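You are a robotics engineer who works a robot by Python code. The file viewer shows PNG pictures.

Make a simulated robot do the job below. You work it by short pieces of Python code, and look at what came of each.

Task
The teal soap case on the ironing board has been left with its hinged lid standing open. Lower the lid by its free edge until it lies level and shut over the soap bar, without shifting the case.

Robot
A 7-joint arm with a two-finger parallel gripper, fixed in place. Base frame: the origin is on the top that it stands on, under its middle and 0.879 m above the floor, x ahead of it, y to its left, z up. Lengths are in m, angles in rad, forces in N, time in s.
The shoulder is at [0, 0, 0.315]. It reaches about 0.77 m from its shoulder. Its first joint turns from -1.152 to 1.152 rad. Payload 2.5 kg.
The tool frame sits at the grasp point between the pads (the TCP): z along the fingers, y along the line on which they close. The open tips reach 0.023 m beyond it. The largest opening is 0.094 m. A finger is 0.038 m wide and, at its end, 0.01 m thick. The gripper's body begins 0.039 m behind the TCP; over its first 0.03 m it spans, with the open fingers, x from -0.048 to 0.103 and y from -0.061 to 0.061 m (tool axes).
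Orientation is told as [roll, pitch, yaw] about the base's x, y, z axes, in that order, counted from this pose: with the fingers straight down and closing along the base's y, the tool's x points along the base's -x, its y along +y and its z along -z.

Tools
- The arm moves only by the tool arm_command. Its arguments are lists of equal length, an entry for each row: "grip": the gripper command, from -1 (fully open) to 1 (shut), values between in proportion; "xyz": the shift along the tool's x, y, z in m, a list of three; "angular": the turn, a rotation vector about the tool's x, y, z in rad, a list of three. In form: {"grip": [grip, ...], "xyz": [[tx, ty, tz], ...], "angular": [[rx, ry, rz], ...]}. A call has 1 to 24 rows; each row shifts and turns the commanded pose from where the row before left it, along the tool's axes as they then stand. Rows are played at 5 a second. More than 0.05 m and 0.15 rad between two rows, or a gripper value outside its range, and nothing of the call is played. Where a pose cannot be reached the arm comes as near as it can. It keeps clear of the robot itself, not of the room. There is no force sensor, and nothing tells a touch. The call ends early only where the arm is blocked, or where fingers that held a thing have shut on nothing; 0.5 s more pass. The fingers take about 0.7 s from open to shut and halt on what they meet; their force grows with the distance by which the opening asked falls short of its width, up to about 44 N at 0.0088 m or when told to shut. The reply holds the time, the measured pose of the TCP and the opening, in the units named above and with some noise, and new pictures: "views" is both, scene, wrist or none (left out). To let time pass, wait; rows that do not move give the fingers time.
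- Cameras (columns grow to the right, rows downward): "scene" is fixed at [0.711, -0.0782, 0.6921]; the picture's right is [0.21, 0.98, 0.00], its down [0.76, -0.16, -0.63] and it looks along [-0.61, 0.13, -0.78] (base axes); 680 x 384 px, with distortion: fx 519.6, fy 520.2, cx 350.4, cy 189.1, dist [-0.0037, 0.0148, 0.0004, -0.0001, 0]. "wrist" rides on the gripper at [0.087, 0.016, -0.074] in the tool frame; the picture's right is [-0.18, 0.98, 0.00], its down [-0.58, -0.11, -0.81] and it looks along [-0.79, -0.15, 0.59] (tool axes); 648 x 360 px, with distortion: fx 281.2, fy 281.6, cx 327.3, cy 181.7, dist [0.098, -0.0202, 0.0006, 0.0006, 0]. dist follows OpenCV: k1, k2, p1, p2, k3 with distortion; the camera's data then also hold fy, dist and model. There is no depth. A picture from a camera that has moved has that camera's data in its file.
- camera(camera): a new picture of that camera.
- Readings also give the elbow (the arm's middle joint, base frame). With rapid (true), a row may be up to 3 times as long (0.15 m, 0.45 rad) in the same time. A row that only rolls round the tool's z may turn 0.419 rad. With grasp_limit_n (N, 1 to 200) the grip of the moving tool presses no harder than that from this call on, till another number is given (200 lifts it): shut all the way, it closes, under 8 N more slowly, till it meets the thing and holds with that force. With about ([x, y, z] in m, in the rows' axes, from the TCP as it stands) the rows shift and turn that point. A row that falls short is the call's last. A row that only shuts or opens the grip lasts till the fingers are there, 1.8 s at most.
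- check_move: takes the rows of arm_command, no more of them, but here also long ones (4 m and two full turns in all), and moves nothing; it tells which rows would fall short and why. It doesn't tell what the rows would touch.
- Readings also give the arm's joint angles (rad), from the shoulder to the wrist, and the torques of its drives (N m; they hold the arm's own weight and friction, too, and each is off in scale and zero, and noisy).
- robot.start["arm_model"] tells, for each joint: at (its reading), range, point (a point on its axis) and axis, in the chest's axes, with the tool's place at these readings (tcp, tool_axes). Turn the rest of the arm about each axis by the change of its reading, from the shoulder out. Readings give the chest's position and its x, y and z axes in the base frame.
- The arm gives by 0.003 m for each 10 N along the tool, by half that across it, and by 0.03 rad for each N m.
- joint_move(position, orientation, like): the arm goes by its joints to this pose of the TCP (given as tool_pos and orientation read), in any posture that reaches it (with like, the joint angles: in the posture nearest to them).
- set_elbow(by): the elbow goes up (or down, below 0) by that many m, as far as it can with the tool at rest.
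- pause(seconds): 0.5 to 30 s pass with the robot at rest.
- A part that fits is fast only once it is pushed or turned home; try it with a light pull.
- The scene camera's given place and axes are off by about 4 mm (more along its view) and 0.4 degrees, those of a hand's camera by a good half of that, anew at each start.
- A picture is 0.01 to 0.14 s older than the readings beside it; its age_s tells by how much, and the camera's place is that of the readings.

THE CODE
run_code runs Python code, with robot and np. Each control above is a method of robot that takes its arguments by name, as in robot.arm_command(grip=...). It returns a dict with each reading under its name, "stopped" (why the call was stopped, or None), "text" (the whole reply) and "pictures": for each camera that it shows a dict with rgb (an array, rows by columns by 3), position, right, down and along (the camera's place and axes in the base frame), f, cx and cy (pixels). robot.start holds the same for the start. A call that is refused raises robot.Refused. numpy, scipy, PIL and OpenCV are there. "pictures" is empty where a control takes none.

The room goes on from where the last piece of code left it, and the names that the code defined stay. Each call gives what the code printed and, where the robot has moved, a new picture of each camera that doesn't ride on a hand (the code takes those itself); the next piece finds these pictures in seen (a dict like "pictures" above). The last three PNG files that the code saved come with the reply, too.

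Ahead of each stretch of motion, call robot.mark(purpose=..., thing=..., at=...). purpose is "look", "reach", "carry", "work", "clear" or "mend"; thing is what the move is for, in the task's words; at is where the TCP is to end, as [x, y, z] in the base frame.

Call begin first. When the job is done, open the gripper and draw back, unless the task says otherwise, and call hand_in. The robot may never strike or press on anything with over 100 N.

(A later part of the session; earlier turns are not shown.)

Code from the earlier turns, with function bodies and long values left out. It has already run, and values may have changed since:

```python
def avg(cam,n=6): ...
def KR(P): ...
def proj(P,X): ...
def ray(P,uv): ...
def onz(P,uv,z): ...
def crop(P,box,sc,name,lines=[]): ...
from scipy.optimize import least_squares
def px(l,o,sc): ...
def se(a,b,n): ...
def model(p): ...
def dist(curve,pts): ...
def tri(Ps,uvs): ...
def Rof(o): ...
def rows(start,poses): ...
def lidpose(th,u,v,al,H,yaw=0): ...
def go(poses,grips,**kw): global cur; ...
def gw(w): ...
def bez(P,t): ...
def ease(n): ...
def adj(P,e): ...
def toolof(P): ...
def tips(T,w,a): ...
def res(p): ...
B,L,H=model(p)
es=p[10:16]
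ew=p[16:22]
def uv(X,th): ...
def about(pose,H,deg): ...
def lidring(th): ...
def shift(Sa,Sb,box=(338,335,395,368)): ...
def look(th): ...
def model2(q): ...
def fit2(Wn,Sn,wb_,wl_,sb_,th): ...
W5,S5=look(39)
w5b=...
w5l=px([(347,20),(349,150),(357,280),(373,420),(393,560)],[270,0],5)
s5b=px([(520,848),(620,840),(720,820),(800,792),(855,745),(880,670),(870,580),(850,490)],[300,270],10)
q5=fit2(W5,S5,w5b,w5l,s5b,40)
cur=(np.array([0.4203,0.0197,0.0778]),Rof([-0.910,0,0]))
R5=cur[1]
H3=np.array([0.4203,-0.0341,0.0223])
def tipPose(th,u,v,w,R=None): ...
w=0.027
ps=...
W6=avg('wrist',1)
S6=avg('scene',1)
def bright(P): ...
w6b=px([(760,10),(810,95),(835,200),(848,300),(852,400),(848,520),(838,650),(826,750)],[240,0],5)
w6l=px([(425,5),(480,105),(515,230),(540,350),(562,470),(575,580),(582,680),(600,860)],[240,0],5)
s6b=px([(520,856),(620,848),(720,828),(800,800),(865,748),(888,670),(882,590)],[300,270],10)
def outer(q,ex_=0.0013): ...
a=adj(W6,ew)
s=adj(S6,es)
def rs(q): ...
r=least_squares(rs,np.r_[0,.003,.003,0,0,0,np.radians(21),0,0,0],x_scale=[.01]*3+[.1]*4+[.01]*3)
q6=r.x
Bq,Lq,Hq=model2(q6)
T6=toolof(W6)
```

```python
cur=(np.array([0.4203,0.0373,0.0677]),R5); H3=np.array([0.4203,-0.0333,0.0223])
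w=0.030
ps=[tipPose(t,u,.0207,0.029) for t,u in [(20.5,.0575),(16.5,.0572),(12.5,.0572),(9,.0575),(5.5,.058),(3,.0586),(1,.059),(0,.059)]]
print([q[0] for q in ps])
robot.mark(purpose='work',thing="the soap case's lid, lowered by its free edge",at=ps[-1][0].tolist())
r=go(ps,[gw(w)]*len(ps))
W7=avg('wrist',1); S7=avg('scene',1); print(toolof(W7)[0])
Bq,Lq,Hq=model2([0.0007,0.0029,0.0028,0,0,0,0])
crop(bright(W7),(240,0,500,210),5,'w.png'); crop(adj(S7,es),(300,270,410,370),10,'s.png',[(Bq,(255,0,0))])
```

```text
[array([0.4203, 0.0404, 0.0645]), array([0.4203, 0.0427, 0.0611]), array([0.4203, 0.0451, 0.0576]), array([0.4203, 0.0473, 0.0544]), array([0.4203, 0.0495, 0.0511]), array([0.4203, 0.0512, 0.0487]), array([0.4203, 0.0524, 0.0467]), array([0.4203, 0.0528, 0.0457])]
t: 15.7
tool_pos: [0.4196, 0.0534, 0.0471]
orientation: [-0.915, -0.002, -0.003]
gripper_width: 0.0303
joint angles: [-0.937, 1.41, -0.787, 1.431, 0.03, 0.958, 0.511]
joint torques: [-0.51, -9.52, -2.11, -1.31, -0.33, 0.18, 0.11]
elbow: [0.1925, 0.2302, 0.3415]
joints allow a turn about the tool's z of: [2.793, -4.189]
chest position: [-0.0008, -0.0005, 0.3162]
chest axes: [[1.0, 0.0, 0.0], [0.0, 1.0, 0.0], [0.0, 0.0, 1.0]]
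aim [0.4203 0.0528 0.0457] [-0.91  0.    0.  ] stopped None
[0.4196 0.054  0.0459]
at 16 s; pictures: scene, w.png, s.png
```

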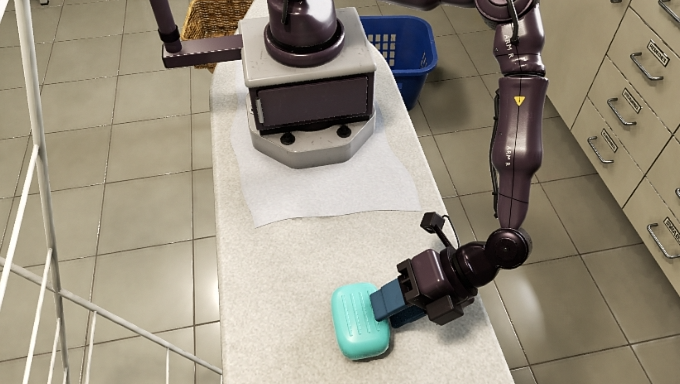

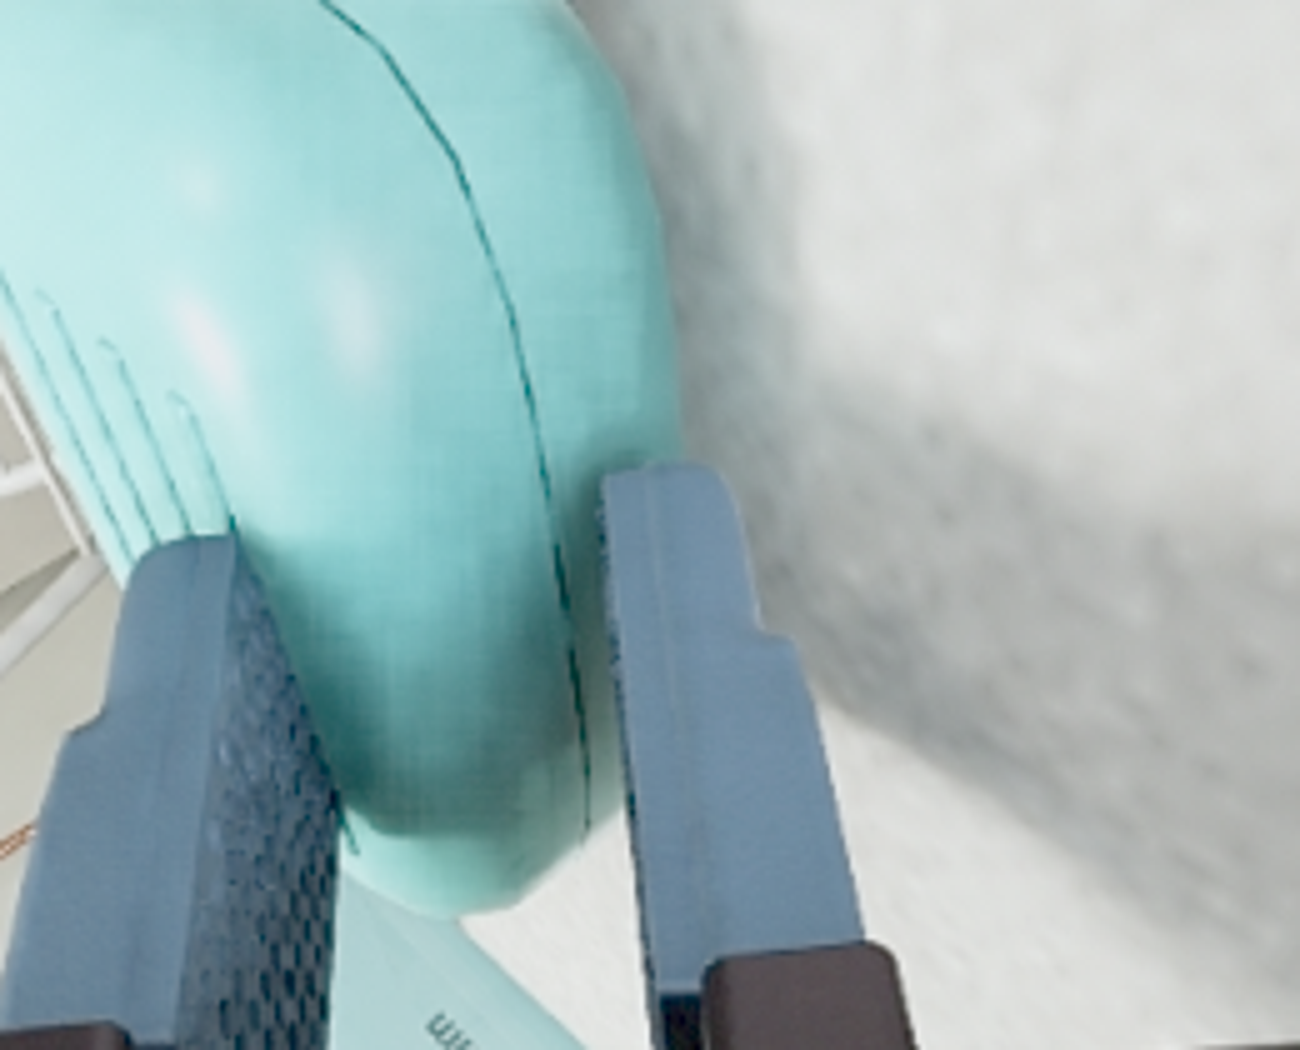

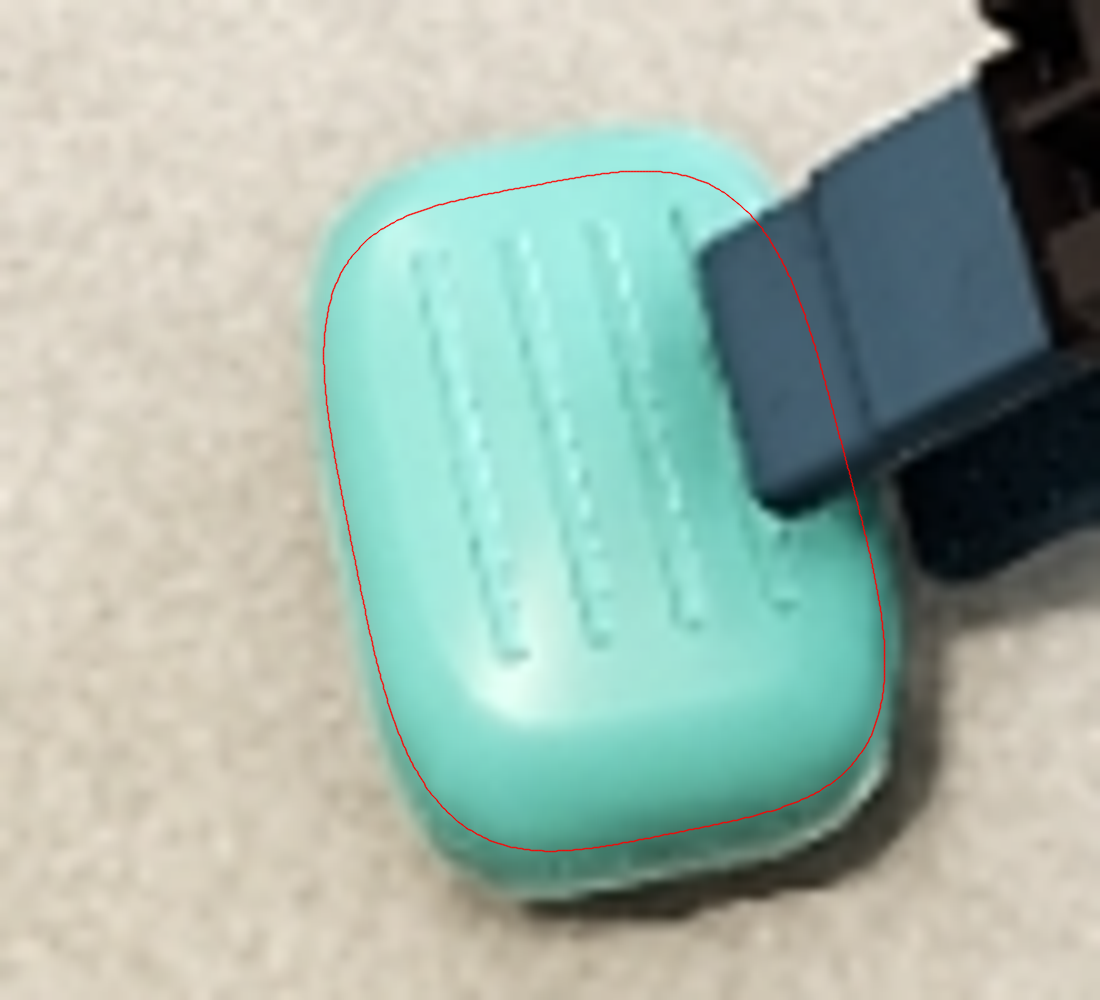

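```python
W7=avg('wrist',4)
g=W7['rgb'][...,1].astype(float); g=(g/255)**2.2
pts=px([(335,10),(360,32),(400,80),(435,128),(472,205),(495,265),(520,350),(535,430),(550,510),(565,600)],[240,0],5)
from scipy.ndimage import map_coordinates
a=adj(W7,ew)
for i,pt in enumerate(pts):
    t=pts[min(i+1,len(pts)-1)]-pts[max(i-1,0)]; t/=np.linalg.norm(t); n=np.array([t[1],-t[0]])
    s_=np.arange(-5,5.01,.25); pr=np.mean([map_coordinates(g,((pt+k*t)[None]+s_[:,None]*n).T[::-1],order=1) for k in range(-3,4)],0)
    bg=np.linspace(pr[:4].mean(),pr[-4:].mean(),len(pr)); wd=((1-pr/bg).sum()*.25)
    X=onz(a,[pt],0.0223)[0]; k=abs((proj(a,X+[0,0,.001])-proj(a,X))[0]@n); print(X,round(wd,2),'px',round(wd/k,2),'mm')
crop(W7,(0,0,648,360),2,'w.png')
```

```text
[0.3714 0.0205 0.0223] -1.12 px -0.48 mm
[0.3722 0.0234 0.0223] 1.15 px 0.47 mm
[0.3744 0.0276 0.0223] 1.47 px 0.59 mm
[0.3768 0.031  0.0223] 1.32 px 0.52 mm
[0.3813 0.0342 0.0223] 0.9 px 0.37 mm
[0.3853 0.036  0.0223] 0.94 px 0.4 mm
[0.3917 0.0376 0.0223] 0.7 px 0.32 mm
[0.3987 0.038  0.0223] 0.91 px 0.45 mm
[0.4066 0.0384 0.0223] 1.45 px 0.75 mm
[0.4167 0.0387 0.0223] 2.81 px 1.56 mm
at 16 s; pictures: w.png
```

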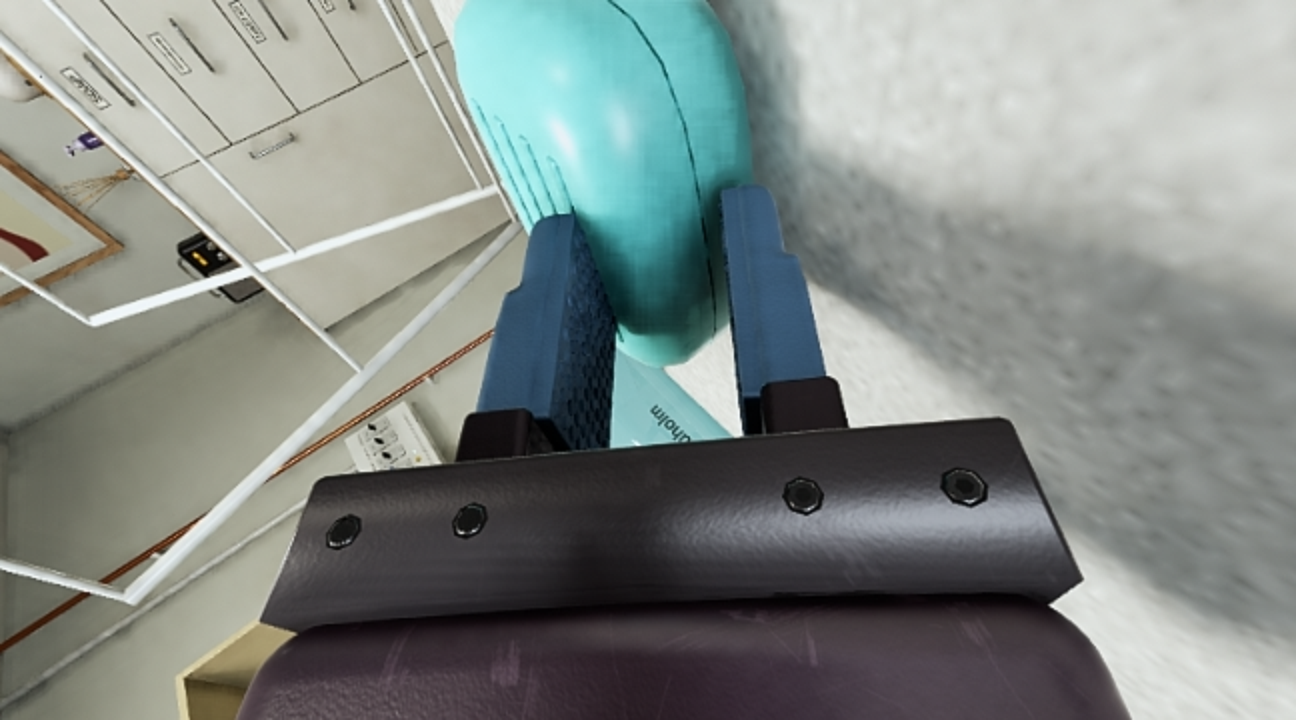

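```python
end=np.array([0.345,0.11,0.16]); b=-R5[:,2]
BP=np.array([cur[0],cur[0]+0.045*b+[0,0,0.008],end+[0.04,0,-0.04],end])
e=ease(10)
ps=[(bez(BP,s),Rof([-0.91+0.42*s*s,0,0])) for s in e]; ws=0.030+0.064*np.minimum(1,e/0.9)
for q,w_ in zip(ps,ws): print(tips(q,w_,.018)[[0,2],1:].ravel())
robot.mark(purpose='clear',thing='the shut soap case',at=end.tolist())
r=go(ps,[max(-1,gw(w_)) for w_ in ws])
W8=avg('wrist',3); S8=avg('scene',3)
crop(W8,(180,0,420,180),5,'w.png'); crop(adj(S8,es),(300,270,410,370),10,'s.png',[(B,(255,0,0))]); print(shift(S7,S8,(328,330,385,368)))
```

```text
[0.0298 0.0506 0.0506 0.0239]
[0.0362 0.0619 0.0609 0.0307]
[0.0435 0.0762 0.0735 0.0395]
[0.0502 0.0923 0.0872 0.0499]
[0.0554 0.1089 0.1008 0.0616]
[0.0584 0.1247 0.1136 0.0741]
[0.0591 0.1388 0.1247 0.0868]
[0.0581 0.1502 0.1336 0.0989]
[0.0577 0.1577 0.1386 0.1099]
[0.0577 0.1618 0.1406 0.1176]
t: 18.0
tool_pos: [0.3441, 0.1115, 0.1605]
orientation: [-0.489, 0.001, 0.003]
gripper_width: 0.0921
joint angles: [-0.918, 0.696, -0.511, 1.897, -0.148, 0.852, 0.581]
joint torques: [-0.27, -8.68, -0.79, -2.14, -0.3, 0.46, 0.05]
elbow: [0.1423, 0.1588, 0.5303]
joints allow a turn about the tool's z of: [2.618, -4.189]
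chest position: [-0.0008, -0.0005, 0.3162]
chest axes: [[1.0, 0.0, 0.0], [0.0, 1.0, 0.0], [0.0, 0.0, 1.0]]
aim [0.345 0.11  0.16 ] [-0.49  0.    0.  ] stopped None
(0.9965701313856312, array([-0.0712,  0.0763], dtype=float32))
at 18 s; pictures: scene, w.png, s.png
```

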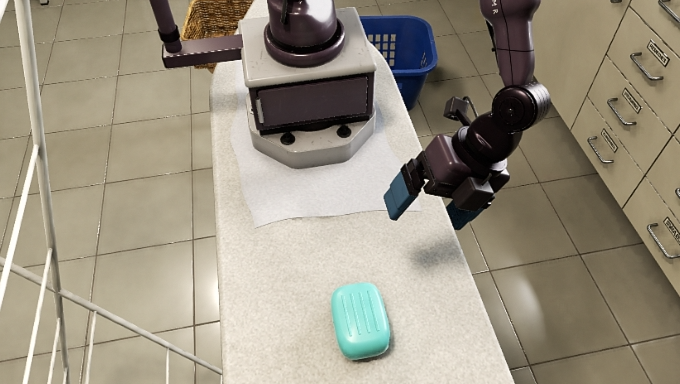

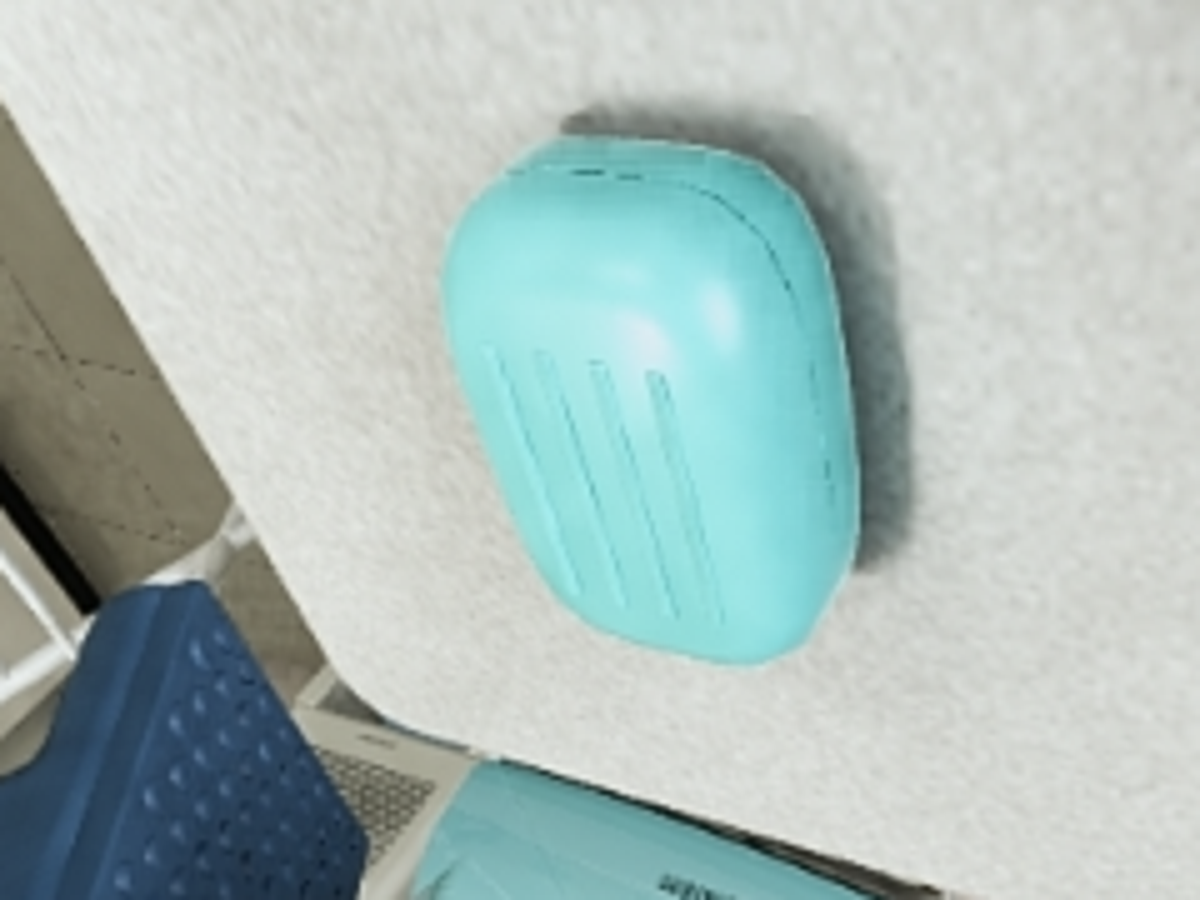

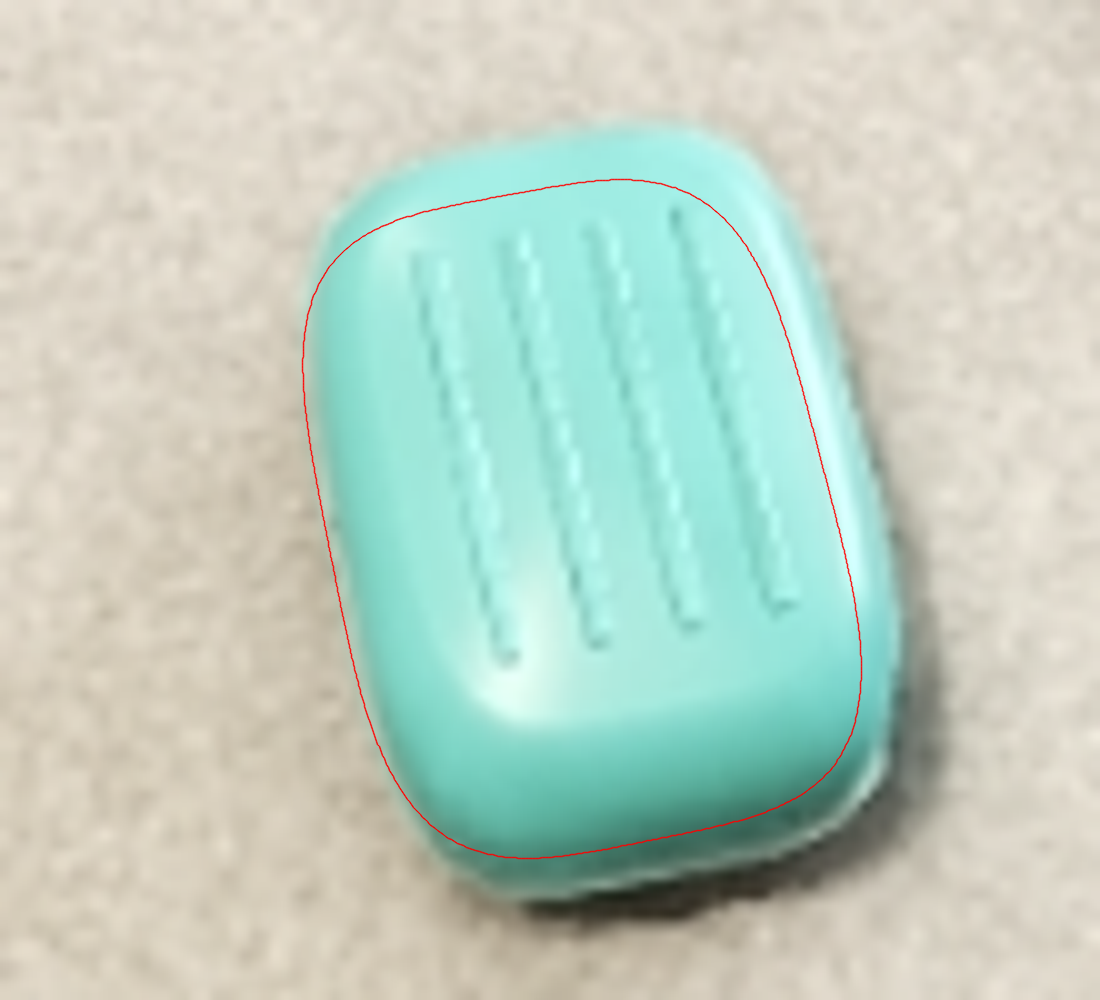

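Request:
hand_in()

```text
Handed in.
```

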